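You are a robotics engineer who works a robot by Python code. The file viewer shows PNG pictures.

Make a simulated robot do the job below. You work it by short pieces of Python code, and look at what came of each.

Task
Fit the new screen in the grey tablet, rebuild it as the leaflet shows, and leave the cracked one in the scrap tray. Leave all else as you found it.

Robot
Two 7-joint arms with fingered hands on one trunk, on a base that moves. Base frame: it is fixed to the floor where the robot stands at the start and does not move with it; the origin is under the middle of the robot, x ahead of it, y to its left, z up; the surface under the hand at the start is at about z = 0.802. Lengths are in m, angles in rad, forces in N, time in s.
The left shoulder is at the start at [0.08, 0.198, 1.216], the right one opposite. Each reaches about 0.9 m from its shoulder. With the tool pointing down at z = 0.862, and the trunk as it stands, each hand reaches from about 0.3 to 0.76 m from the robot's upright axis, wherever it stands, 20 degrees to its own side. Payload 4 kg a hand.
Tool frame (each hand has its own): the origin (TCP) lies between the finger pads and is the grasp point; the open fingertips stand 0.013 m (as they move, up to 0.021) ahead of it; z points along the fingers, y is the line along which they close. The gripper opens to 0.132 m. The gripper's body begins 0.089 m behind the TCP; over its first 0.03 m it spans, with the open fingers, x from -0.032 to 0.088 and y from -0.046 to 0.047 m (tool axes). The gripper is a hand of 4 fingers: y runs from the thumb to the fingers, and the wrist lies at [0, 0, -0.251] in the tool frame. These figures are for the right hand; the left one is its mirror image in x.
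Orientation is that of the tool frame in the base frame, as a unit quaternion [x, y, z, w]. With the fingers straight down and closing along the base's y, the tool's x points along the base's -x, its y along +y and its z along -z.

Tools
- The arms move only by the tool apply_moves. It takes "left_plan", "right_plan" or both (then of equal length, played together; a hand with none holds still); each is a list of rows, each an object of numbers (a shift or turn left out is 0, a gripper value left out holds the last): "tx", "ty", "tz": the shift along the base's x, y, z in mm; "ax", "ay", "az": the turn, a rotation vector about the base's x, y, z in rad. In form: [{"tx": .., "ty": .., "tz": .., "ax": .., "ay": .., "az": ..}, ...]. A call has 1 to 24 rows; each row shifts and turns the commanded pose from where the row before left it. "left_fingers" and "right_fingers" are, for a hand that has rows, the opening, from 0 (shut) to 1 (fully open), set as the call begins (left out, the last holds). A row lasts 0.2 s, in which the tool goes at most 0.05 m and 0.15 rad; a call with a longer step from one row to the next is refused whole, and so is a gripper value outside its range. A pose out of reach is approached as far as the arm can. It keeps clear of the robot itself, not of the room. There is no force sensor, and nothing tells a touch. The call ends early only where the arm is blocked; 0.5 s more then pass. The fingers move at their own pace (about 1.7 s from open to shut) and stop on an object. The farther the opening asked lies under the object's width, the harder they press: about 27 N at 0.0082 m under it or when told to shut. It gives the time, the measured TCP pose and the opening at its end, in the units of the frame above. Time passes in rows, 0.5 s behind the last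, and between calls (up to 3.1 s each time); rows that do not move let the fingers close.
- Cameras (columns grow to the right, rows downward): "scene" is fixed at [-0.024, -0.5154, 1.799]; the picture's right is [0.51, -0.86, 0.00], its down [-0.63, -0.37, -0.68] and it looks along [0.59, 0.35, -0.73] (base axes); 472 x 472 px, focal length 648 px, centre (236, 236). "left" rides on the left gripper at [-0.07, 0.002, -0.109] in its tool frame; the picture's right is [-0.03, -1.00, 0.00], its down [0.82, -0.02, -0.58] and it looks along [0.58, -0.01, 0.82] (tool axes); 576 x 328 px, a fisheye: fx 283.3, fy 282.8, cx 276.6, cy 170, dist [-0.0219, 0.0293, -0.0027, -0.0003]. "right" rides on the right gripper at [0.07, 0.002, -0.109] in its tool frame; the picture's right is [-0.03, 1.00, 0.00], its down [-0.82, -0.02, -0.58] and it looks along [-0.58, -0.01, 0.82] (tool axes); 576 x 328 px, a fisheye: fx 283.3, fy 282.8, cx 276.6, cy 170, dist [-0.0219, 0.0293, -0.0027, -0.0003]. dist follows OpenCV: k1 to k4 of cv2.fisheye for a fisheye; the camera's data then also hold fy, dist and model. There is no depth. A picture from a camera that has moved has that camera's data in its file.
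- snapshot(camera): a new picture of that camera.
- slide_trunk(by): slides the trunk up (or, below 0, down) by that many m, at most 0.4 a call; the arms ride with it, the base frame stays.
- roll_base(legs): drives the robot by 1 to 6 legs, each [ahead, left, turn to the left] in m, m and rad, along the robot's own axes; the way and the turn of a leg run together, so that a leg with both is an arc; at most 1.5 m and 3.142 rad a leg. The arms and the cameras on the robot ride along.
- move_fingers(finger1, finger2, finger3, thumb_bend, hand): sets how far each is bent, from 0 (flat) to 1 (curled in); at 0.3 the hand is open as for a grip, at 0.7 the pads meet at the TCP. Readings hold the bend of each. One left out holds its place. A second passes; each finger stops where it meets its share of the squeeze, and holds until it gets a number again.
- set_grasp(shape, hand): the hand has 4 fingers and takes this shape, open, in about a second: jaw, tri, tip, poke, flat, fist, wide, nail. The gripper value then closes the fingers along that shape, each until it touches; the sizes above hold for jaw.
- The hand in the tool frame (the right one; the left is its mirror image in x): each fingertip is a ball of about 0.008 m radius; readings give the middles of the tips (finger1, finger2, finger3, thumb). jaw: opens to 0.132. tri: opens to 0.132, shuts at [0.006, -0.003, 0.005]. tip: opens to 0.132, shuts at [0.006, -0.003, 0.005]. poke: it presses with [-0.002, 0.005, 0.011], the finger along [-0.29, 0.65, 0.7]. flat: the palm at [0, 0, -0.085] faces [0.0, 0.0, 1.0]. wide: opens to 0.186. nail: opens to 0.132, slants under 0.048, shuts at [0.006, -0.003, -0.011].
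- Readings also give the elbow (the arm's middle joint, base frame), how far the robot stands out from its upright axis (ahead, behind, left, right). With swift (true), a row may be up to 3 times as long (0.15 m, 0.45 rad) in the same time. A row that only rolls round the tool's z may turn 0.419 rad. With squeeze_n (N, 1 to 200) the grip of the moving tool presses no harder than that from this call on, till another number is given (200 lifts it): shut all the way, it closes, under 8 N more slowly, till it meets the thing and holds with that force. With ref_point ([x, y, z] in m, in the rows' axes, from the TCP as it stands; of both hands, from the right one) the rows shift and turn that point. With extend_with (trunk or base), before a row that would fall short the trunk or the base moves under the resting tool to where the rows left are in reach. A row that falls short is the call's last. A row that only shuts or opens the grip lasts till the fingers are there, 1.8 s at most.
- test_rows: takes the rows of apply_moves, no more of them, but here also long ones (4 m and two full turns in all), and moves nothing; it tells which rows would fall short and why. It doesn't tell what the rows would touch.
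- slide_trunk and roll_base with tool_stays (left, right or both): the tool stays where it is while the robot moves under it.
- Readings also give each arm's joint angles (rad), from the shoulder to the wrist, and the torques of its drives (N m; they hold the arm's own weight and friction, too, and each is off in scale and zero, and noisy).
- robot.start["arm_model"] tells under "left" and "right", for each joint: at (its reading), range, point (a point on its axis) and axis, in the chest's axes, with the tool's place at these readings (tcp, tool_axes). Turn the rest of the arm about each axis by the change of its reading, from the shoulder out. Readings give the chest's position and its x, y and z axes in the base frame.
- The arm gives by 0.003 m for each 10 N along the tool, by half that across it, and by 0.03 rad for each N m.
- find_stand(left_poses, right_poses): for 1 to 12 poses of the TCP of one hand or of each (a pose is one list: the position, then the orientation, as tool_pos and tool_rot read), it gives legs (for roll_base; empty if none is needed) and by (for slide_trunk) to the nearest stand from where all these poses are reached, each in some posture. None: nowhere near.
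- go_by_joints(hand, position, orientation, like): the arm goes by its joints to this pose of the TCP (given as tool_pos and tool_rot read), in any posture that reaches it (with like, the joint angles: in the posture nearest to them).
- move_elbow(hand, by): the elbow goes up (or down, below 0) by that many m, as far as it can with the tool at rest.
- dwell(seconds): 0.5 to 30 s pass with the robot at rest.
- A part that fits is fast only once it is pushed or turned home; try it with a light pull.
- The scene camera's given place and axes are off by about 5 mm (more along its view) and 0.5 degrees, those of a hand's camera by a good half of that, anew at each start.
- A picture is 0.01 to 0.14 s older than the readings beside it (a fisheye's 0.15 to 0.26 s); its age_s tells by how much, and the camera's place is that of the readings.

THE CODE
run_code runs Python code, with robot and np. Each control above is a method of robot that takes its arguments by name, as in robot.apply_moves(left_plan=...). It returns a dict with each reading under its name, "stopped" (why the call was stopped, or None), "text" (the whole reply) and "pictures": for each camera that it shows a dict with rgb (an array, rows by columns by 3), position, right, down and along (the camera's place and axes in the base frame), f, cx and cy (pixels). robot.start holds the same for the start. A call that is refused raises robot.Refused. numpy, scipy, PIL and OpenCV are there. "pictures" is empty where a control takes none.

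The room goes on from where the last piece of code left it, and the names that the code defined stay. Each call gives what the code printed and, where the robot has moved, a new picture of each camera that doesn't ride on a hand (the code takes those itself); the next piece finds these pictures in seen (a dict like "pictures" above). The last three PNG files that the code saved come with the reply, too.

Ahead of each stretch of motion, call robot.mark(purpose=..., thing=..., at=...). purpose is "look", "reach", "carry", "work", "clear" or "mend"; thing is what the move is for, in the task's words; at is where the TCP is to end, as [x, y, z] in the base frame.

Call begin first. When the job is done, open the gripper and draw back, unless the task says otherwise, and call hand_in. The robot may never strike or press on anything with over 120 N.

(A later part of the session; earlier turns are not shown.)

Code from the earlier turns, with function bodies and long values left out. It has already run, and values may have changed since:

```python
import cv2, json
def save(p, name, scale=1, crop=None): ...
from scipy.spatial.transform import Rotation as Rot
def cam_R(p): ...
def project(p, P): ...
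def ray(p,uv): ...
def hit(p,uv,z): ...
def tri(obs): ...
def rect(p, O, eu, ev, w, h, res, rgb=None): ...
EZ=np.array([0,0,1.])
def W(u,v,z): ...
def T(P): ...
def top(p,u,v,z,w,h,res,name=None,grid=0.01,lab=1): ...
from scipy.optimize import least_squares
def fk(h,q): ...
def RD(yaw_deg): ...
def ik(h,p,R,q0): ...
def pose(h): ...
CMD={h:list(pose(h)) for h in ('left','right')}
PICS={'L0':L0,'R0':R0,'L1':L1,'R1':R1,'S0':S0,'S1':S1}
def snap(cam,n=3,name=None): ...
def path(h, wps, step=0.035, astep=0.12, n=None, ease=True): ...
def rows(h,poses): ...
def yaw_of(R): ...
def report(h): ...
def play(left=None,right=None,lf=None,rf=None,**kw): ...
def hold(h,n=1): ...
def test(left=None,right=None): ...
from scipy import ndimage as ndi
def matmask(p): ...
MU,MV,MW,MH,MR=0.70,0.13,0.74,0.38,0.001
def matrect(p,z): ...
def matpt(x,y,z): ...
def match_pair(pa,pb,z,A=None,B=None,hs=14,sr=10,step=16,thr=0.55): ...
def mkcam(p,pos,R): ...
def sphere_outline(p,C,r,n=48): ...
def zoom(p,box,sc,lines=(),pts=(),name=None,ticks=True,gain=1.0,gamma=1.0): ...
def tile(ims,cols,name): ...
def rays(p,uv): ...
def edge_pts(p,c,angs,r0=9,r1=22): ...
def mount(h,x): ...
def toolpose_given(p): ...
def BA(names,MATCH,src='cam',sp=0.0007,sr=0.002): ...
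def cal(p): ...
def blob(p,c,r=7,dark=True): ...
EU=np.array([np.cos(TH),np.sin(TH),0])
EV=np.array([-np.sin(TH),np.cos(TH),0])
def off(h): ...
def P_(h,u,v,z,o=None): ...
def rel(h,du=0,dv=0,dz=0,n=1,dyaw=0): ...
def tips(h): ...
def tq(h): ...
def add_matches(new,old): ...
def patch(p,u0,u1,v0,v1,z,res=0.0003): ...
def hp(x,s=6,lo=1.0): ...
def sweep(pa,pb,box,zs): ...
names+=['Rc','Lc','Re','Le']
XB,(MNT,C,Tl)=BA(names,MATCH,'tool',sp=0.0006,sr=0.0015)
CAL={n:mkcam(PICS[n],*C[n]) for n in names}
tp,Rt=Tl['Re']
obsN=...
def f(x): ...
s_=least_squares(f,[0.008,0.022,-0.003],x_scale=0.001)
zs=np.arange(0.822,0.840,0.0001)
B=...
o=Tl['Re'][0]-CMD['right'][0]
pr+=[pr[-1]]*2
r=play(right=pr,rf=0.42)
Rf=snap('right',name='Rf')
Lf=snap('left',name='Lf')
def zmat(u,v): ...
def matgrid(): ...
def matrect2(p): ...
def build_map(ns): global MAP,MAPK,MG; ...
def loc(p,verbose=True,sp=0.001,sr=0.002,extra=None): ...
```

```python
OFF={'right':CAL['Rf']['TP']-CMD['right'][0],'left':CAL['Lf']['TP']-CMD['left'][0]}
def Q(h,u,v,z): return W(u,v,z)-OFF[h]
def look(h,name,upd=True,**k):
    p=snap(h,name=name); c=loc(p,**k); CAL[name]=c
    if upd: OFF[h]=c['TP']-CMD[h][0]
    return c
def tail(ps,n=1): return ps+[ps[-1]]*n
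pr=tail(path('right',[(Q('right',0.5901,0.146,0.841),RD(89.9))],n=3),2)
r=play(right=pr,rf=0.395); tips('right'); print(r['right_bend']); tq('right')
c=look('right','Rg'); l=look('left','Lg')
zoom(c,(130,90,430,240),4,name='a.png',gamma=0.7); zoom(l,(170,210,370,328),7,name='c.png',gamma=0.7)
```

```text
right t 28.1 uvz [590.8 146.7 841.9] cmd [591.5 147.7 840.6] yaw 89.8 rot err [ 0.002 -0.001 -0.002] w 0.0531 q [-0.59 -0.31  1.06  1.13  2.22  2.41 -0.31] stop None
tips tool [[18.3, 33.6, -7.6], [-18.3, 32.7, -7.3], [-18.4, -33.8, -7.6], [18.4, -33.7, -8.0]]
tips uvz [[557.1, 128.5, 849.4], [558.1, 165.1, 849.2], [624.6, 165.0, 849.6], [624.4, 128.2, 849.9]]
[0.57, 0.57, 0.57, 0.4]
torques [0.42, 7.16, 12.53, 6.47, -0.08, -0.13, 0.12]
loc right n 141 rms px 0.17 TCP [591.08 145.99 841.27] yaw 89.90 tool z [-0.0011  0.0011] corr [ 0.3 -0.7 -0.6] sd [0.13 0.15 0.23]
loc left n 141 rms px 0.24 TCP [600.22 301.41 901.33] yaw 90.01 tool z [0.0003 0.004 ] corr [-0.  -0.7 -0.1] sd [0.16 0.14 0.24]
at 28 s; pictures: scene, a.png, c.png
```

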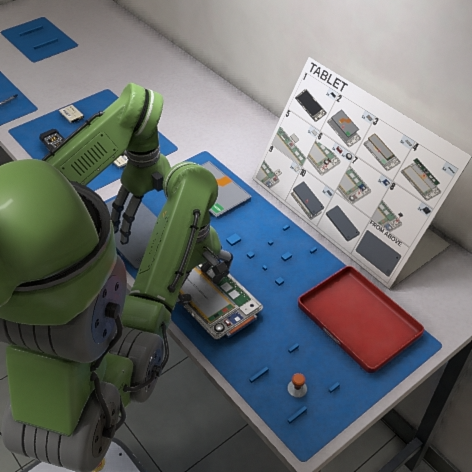

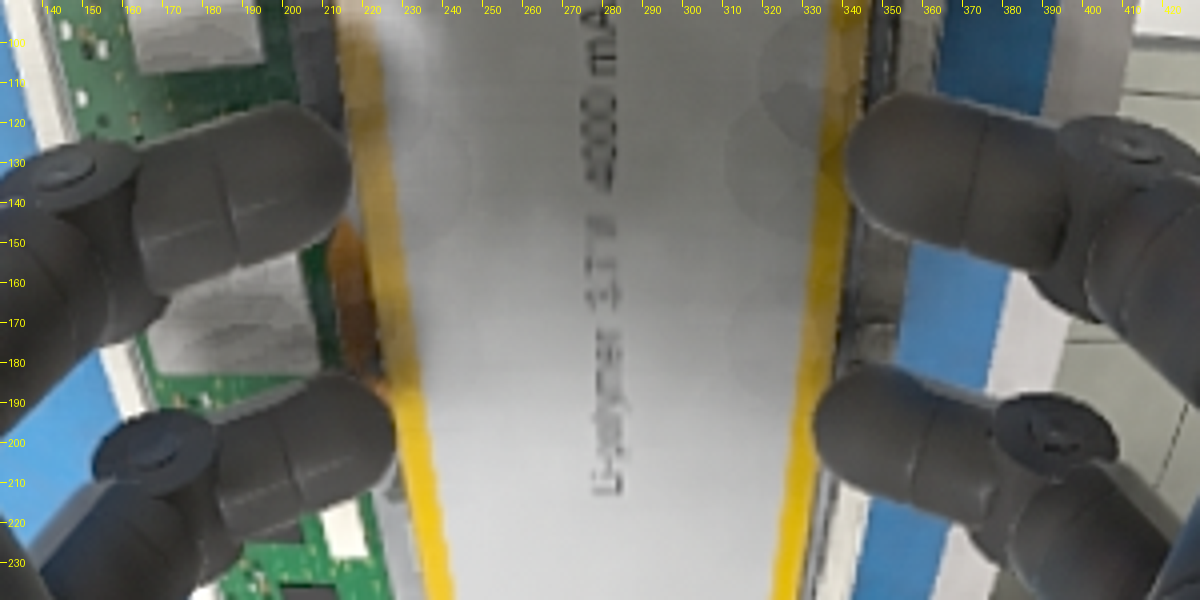

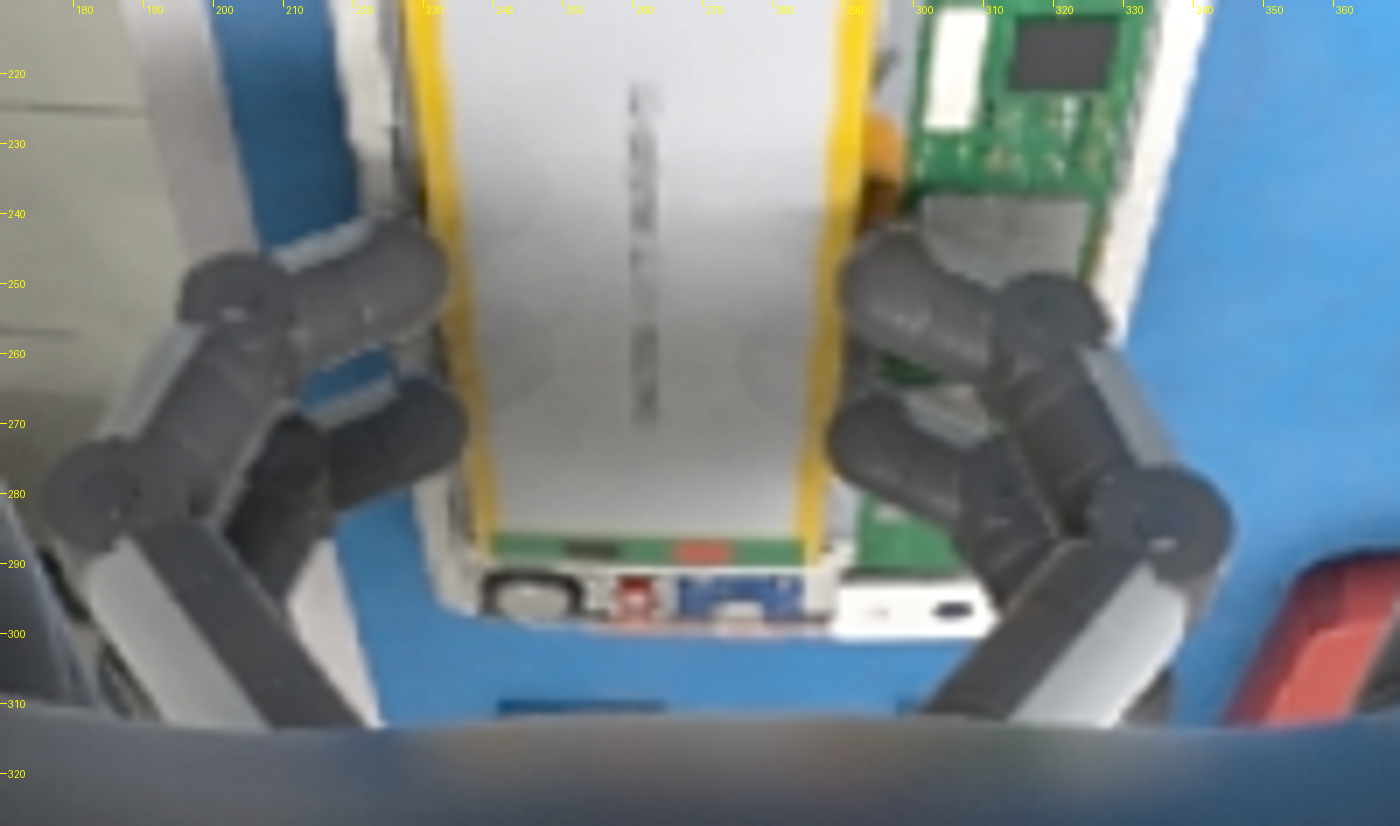

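```python
pr=tail(path('right',[(Q('right',0.5902,0.146,0.8318),None)],n=3),1)
r=play(right=pr); tips('right'); print(r['right_bend']); tq('right')
c=look('right','Rh',upd=False)
r=play(right=hold('right',2),rf=0.0,squeeze_n=12); tips('right'); print(r['right_bend']); tq('right')
c2=look('right','Ri',upd=False); l=snap('left',name='Li')
tile([zoom(x,(130,90,430,240),4,gamma=0.7) for x in (c,c2)],1,'a.png'); zoom(l,(170,210,370,328),7,name='c.png',gamma=0.7)
```

```text
right t 29.3 uvz [590.8 147.4 833.5] cmd [590.6 147.7 831.1] yaw 89.8 rot err [ 0.001  0.002 -0.002] w 0.0514 q [-0.59 -0.3   1.03  1.14  2.24  2.38 -0.29] stop None
tips tool [[18.3, 33.6, -7.6], [-18.1, 33.9, -8.7], [-18.4, -33.8, -7.6], [18.4, -33.7, -8.0]]
tips uvz [[557.2, 129.2, 841.1], [557.0, 165.6, 842.3], [624.7, 165.7, 841.1], [624.5, 128.9, 841.4]]
[0.57, 0.57, 0.57, 0.4]
torques [0.35, 7.95, 10.84, 5.64, -0.22, -0.13, 0.08]
loc right n 141 rms px 0.23 TCP [590.08 146.92 833.96] yaw 89.90 tool z [-0.0009  0.002 ] corr [-0.7 -0.5  0.5] sd [0.14 0.15 0.25]
right t 30.2 uvz [590.9 147.3 833.4] cmd [590.6 147.7 831.1] yaw 89.8 rot err [ 0.002 -0.001 -0.002] w 0.0511 q [-0.59 -0.3   1.03  1.14  2.24  2.38 -0.29] stop None
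tips tool [[18.6, 35.1, -8.8], [-18.4, 33.7, -8.9], [-18.3, -32.7, -8.8], [17.7, -33.2, -7.9]]
tips uvz [[555.7, 128.8, 842.1], [557.2, 165.7, 842.3], [623.6, 165.4, 842.3], [624.0, 129.4, 841.3]]
[0.57, 0.57, 0.58, 0.4]
torques [0.23, 6.69, 11.07, 6.52, -0.08, -0.19, 0.12]
loc right n 142 rms px 0.23 TCP [590.48 146.72 833.4 ] yaw 89.90 tool z [-0.0004  0.0012] corr [-0.4 -0.5 -0. ] sd [0.14 0.15 0.25]
at 30 s; pictures: scene, a.png, c.png
```

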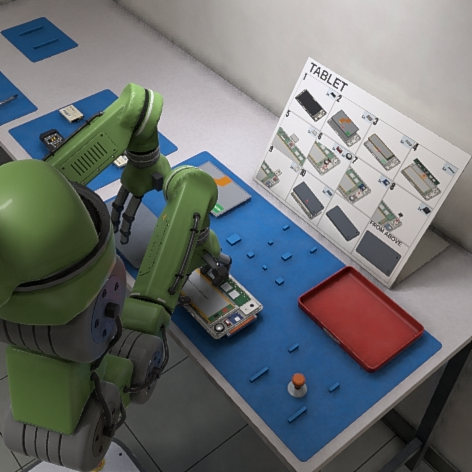

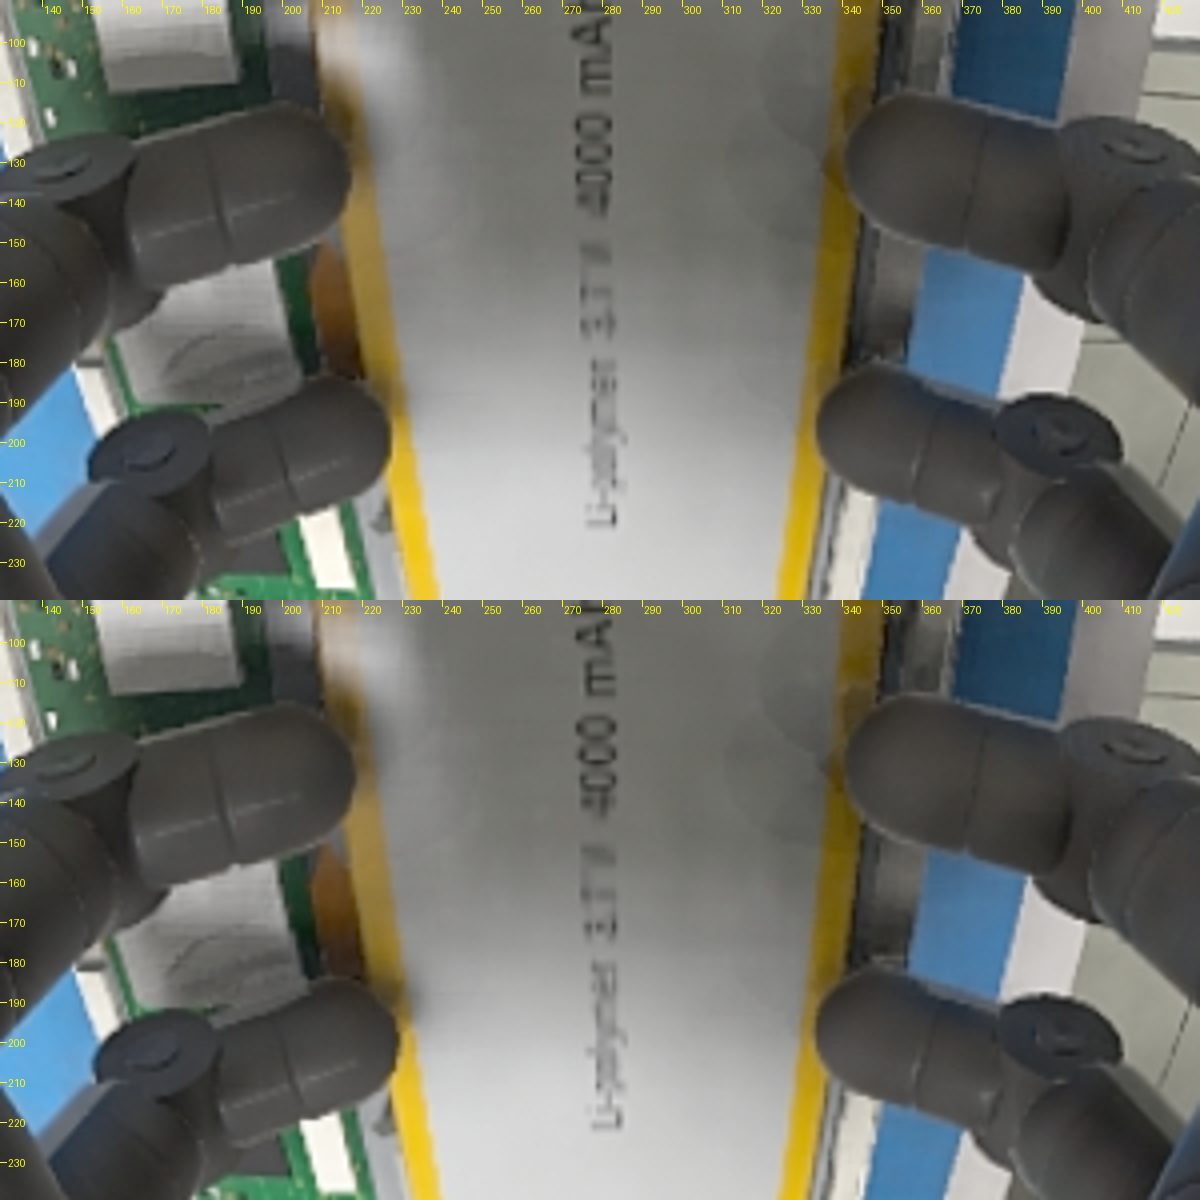

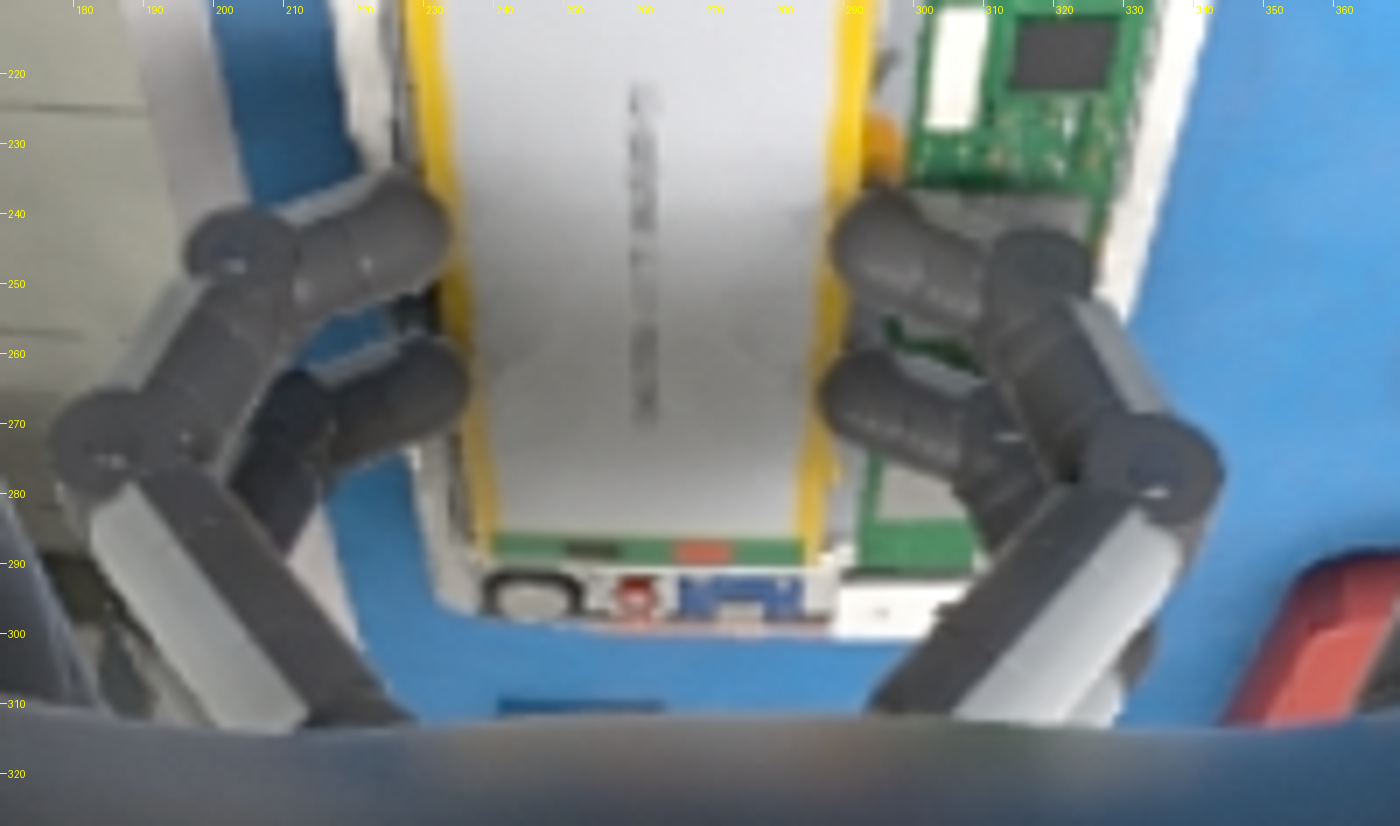

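```python
r=play(right=hold('right',3),rf=0.0,squeeze_n=22); tips('right'); print(r['right_bend']); tq('right')
c3=look('right','Rj',upd=False); l=snap('left',name='Lj')
tile([zoom(x,(130,90,430,240),4,gamma=0.7) for x in (c2,c3)],1,'a.png'); zoom(l,(170,210,370,328),7,name='c.png',gamma=0.7)
```

```text
right t 31.3 uvz [590.8 147.2 833.5] cmd [590.6 147.7 831.1] yaw 89.8 rot err [ 0.002 -0.001 -0.002] w 0.0511 q [-0.59 -0.3   1.03  1.14  2.24  2.38 -0.29] stop None
tips tool [[17.9, 33.0, -8.4], [-18.4, 33.7, -8.9], [-18.3, -32.7, -8.8], [17.7, -33.2, -7.9]]
tips uvz [[557.7, 129.4, 841.8], [557.1, 165.7, 842.4], [623.5, 165.4, 842.4], [623.9, 129.4, 841.4]]
[0.58, 0.57, 0.58, 0.4]
torques [0.07, 6.55, 10.84, 5.76, -0.13, -0.11, 0.12]
loc right n 143 rms px 0.21 TCP [590.42 146.65 833.5 ] yaw 89.91 tool z [-0.0004  0.0014] corr [-0.4 -0.6 -0. ] sd [0.14 0.15 0.24]
at 31 s; pictures: scene, a.png, c.png
```

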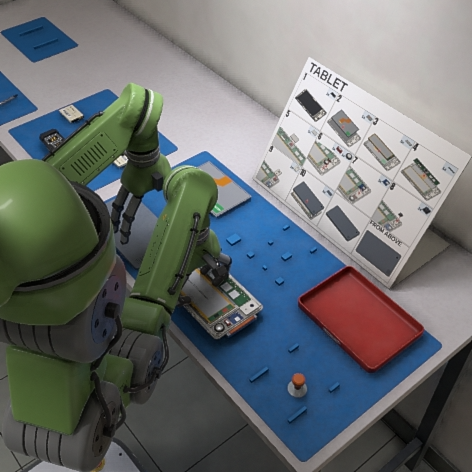

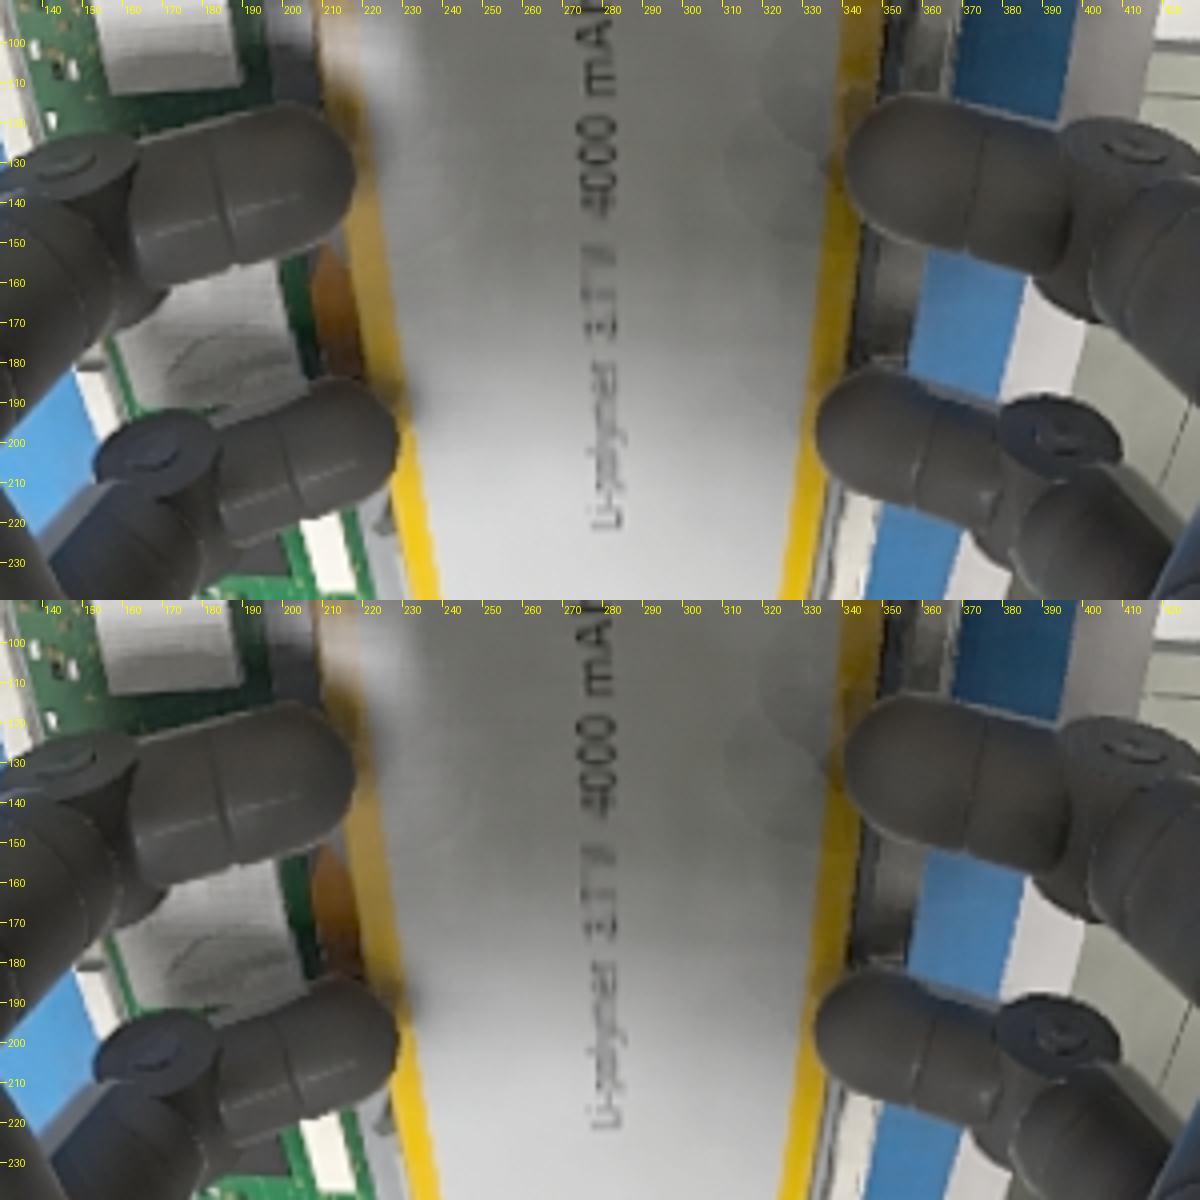

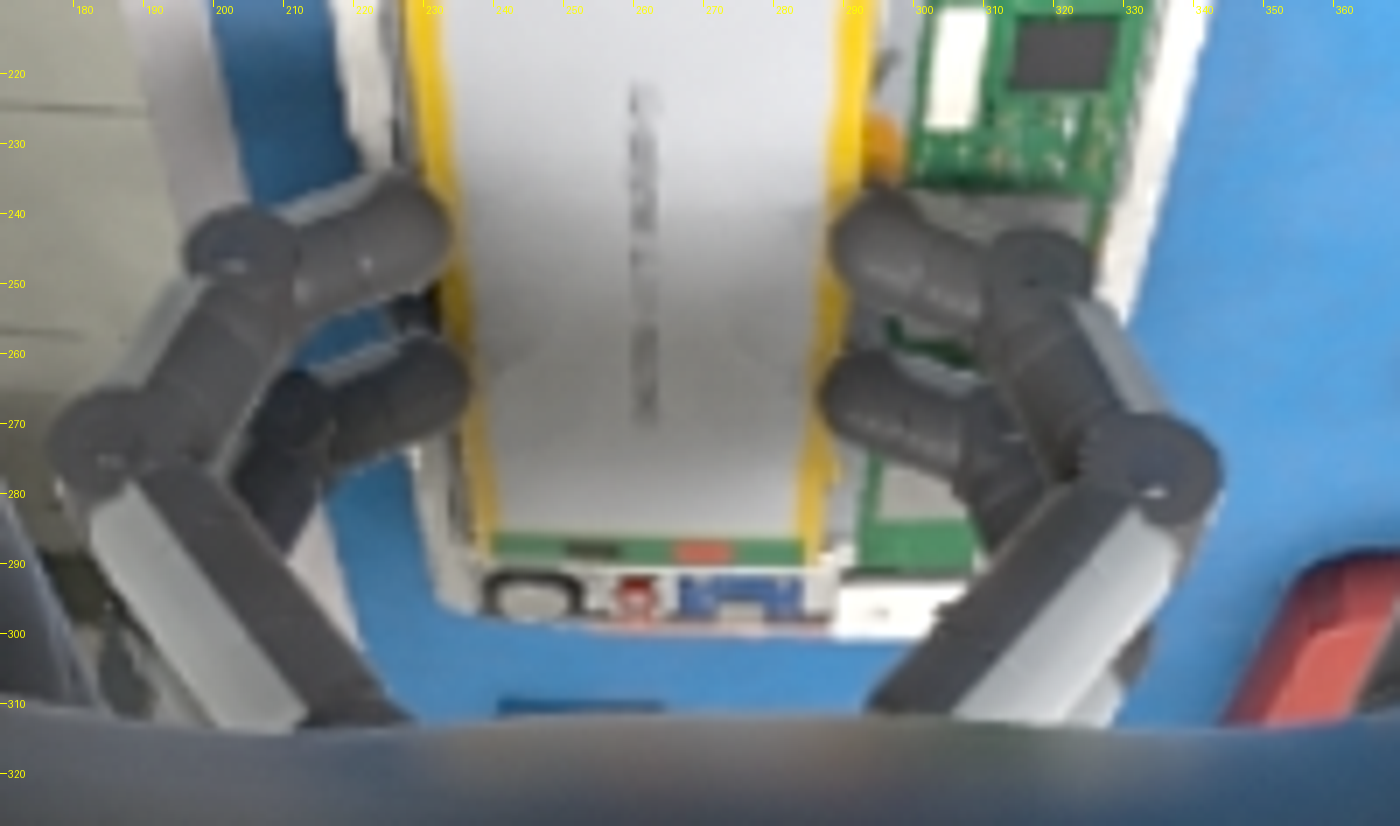

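```python
robot.mark(purpose='work',thing='battery',at=list(W(0.5903,0.146,0.843)))
BAT_GRIP=dict(cmd=(CMD['right'][0].copy(),CMD['right'][1]),pic=c3)
r=play(right=tail(rel('right',dz=0.010,n=4),1)); tips('right'); print(r['right_bend']); tq('right')
c4=look('right','Rk',upd=False); l=snap('left',name='Lk')
tile([zoom(x,(130,40,430,280),3,gamma=0.7) for x in (c3,c4)],2,'a.png'); zoom(l,(170,170,370,328),7,name='c.png',gamma=0.7)
```

```text
right t 32.7 uvz [589.  145.9 842.5] cmd [590.6 147.7 841.1] yaw 89.8 rot err [ 0.001  0.002 -0.002] w 0.0516 q [-0.6  -0.31  1.07  1.14  2.22  2.42 -0.31] stop None
tips tool [[17.2, 33.0, -7.7], [-17.4, 32.8, -7.4], [-18.1, -33.6, -7.6], [17.7, -33.2, -7.9]]
tips uvz [[556.0, 128.8, 850.2], [556.3, 163.4, 850.0], [622.7, 163.9, 850.1], [622.2, 128.1, 850.3]]
[0.58, 0.58, 0.58, 0.4]
torques [-0.04, 7.98, 12.55, 7.07, -0.08, -0.13, 0.14]
loc right n 145 rms px 0.20 TCP [589.6  146.38 842.72] yaw 89.88 tool z [-0.0014  0.0016] corr [0.6 0.5 0.2] sd [0.13 0.15 0.24]
at 33 s; pictures: scene, a.png, c.png
```

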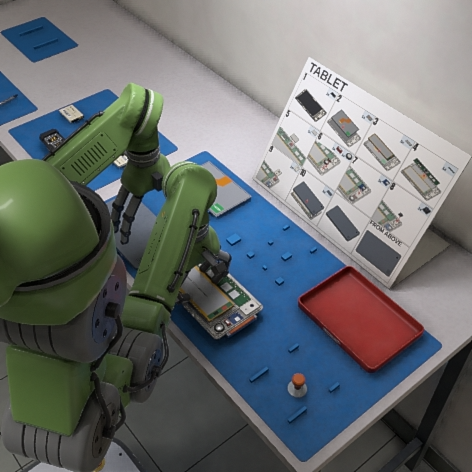

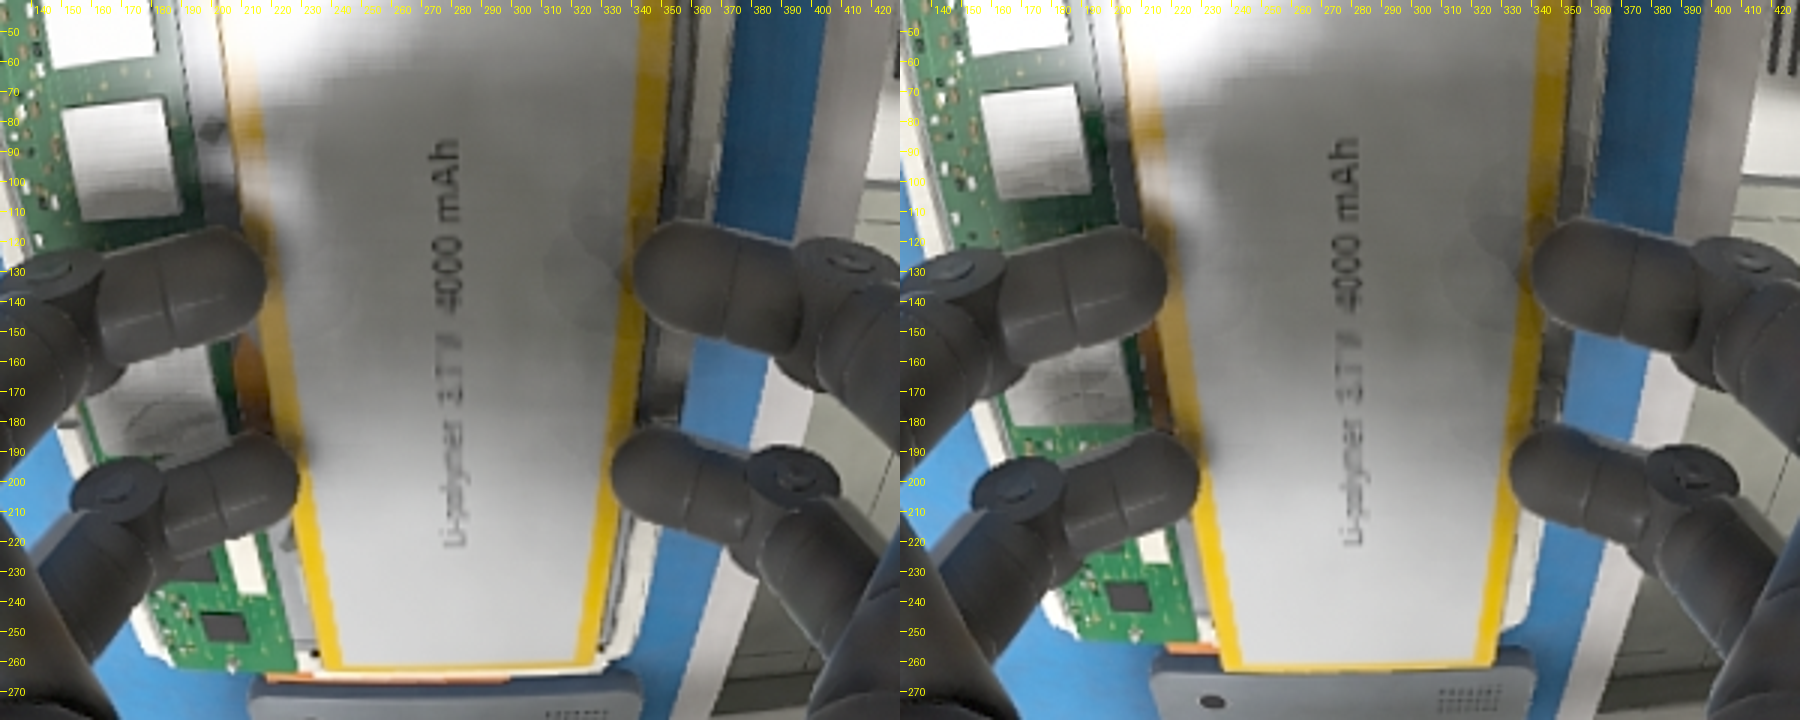

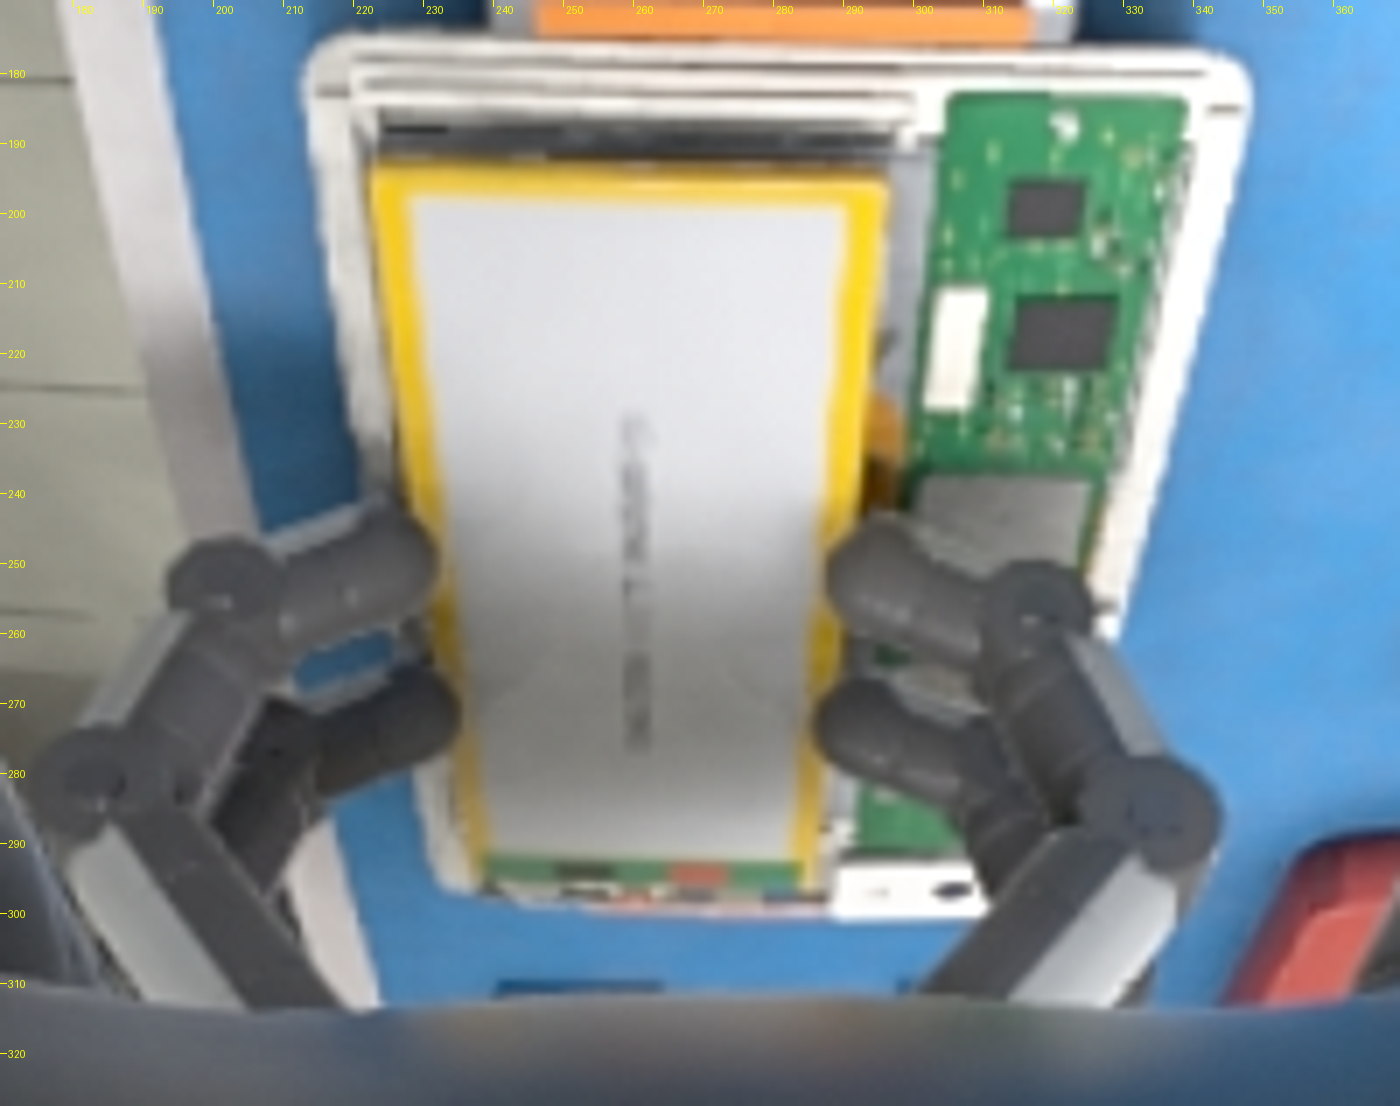

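```python
def cblob(p,c,r,fn):
    x=np.asarray(p['rgb']).astype(float); x0,y0=int(c[0]),int(c[1]); w=x[max(y0-r,0):y0+r+1,x0-r:x0+r+1]; k=fn(w); yy,xx=np.nonzero(k); return np.array([x0-r+xx.mean(),max(y0-r,0)+yy.mean()]),np.sqrt(k.sum()/np.pi)
tile([top(CAL[n],0.61,-0.11,0.8103,0.20,0.18,0.0003,None,0.01) for n in ('R3','L2','R8','L1')],2,'a.png')
for z in (0.845,0.85,0.855):
    print(z,[(T(hit(CAL[n],uv,z))*1000).round(1) for n,uv in (('R3',(281,46)),('L1',(511.5,179)),('L3',(271.5,302)))])
zoom(CAL['R3'],(190,0,370,130),6,name='b.png')
```

```text
0.845 [array([ 607.4, -124.5,  845. ]), array([ 616.7, -103.7,  845. ]), array([607.9, -98.7, 845. ])]
0.85 [array([ 607.4, -125.3,  850. ]), array([620.3, -96.5, 850. ]), array([607.8, -89.1, 850. ])]
0.855 [array([ 607.5, -126.2,  855. ]), array([623.9, -89.3, 855. ]), array([607.6, -79.5, 855. ])]
at 33 s; pictures: a.png, b.png
```

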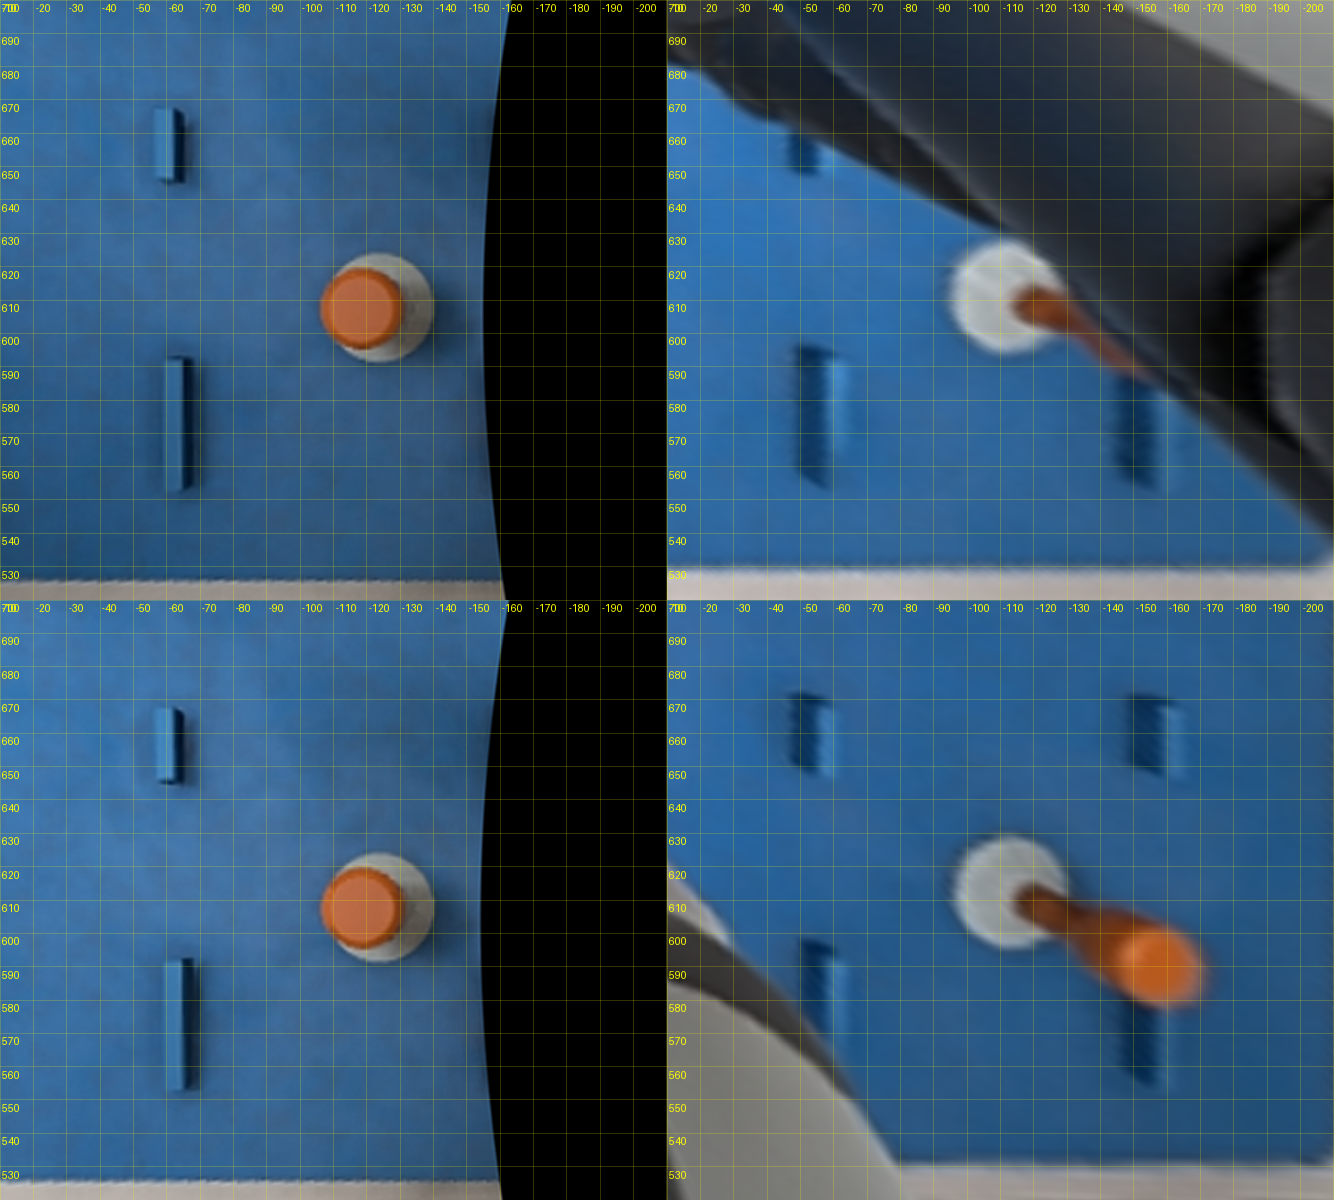

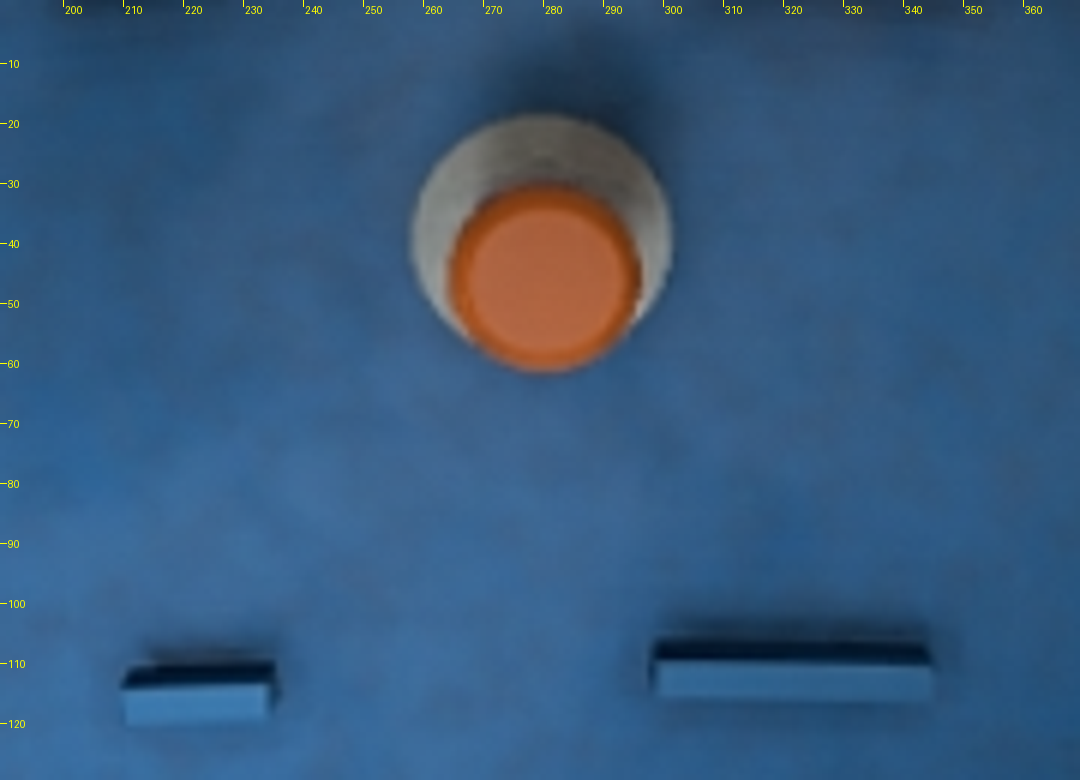

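```python
zs=np.arange(0.805,0.815,0.0001)
for k,b in {'P1':(0.738,0.760,0.212,0.226),'P6':(0.797,0.812,0.108,0.118),'P2':(0.742,0.754,0.160,0.168)}.items(): print(k,sweep(CAL['L2'],CAL['L3'],b,zs),sweep(CAL['L2'],CAL['L4'],b,zs),sweep(CAL['L1'],CAL['Re'],b,zs))
OFF['right']=c4['TP']-CMD['right'][0]
robot.mark(purpose='carry',thing='battery',at=list(W(0.770,0.146,0.812)))
pr=tail(path('right',[(Q('right',0.592,0.146,0.862),None),(Q('right',0.755,0.146,0.860),None),(Q('right',0.770,0.146,0.845),None),(Q('right',0.770,0.146,0.820),None)],step=0.025),1)
r=play(right=pr); tq('right')
c5=look('right','Rl'); l=look('left','Ll')
save(c5,'a.png',2); top(l,0.607,0.135,0.8312,0.22,0.13,0.00016,'b.png',0.01)
```

```text
P1 (np.float64(809.8), 0.78) (np.float64(809.4), 0.78) (np.float64(808.0), 0.0)
P6 (np.float64(809.9), 0.84) (np.float64(805.0), 0.83) (np.float64(810.3), 0.8)
P2 (np.float64(809.7), 0.84) (np.float64(809.5), 0.73) (np.float64(809.8), 0.84)
right t 35.4 uvz [773.3 149.  821.8] cmd [771.  147.3 818.4] yaw 89.8 rot err [ 0.001  0.002 -0.002] w 0.0516 q [-0.4   0.51  0.5   0.64  2.47  2.02 -0.25] stop None
torques [1.01, 16.21, 13.58, 7.18, -0.05, -0.18, 0.07]
loc right n 43 rms px 0.35 TCP [772.05 148.49 821.01] yaw 89.92 tool z [-0.0024  0.0008] corr [-1.3 -0.5 -0.8] sd [0.15 0.15 0.19]
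loc left n 99 rms px 0.26 TCP [600.36 301.71 901.42] yaw 90.01 tool z [-0.0005  0.0024] corr [ 0.2 -0.7  0. ] sd [0.18 0.19 0.26]
at 35 s; pictures: scene, a.png, b.png
```

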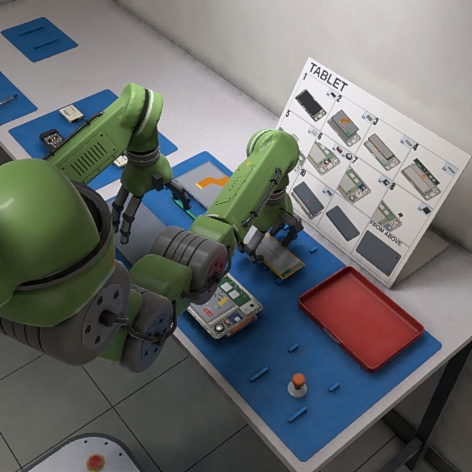

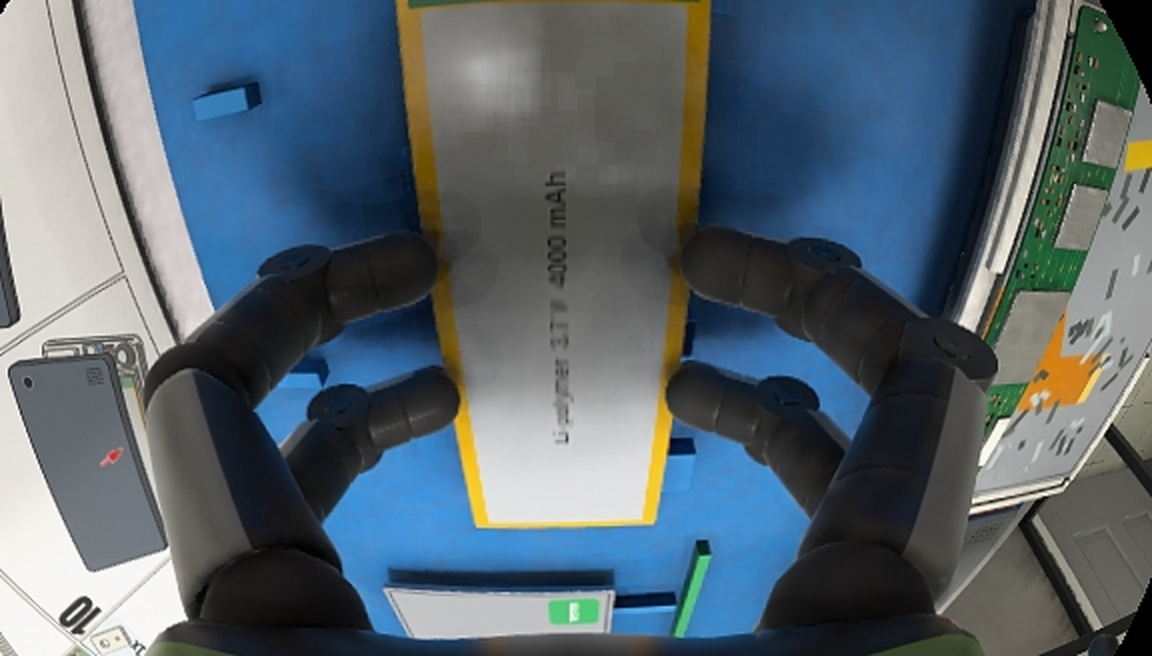

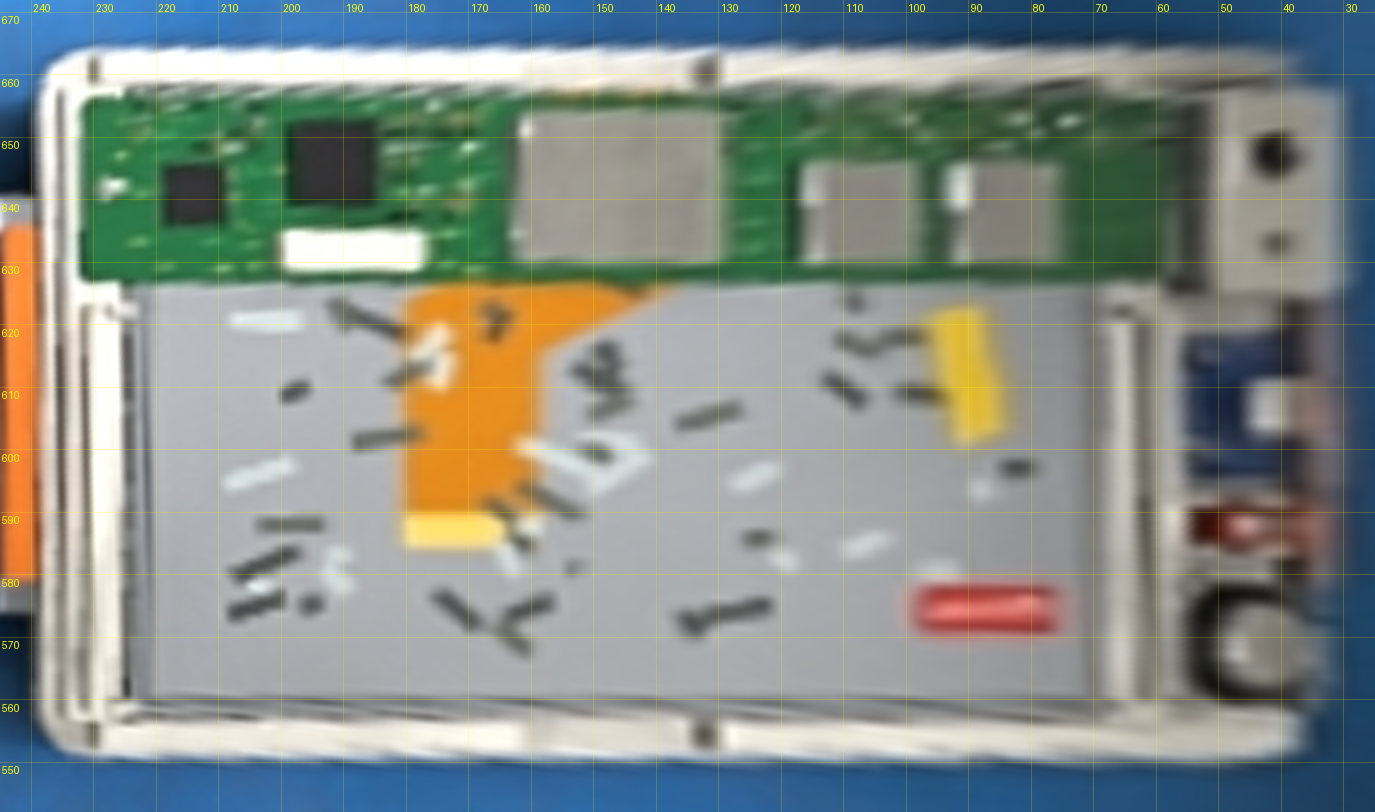

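```python
pr=tail(path('right',[(Q('right',0.770,0.147,0.8114),None)],n=3),1)
r=play(right=pr); tq('right'); tips('right')
c6=look('right','Rm',upd=False)
tile([zoom(x,(130,0,430,290),3,gamma=0.7) for x in (c5,c6)],2,'a.png')
```

```text
right t 36.4 uvz [770.3 146.2 813.2] cmd [769.  145.8 808.8] yaw 89.9 rot err [0. 0. 0.] w 0.0516 q [-0.4   0.49  0.5   0.65  2.48  2.   -0.24] stop None
torques [1.43, 14.25, 11.41, 5.62, -0.31, -0.5, 0.09]
tips tool [[17.2, 33.0, -7.7], [-17.4, 32.8, -7.4], [-18.1, -33.6, -7.6], [17.7, -33.2, -7.9]]
tips uvz [[737.3, 129.1, 820.9], [737.5, 163.7, 820.6], [803.9, 164.3, 820.8], [803.5, 128.5, 821.1]]
loc right n 54 rms px 0.31 TCP [769.06 146.09 812.96] yaw 89.96 tool z [0.0014 0.0015] corr [-1.2 -0.2 -0.2] sd [0.1  0.12 0.13]
at 36 s; pictures: scene, a.png
```

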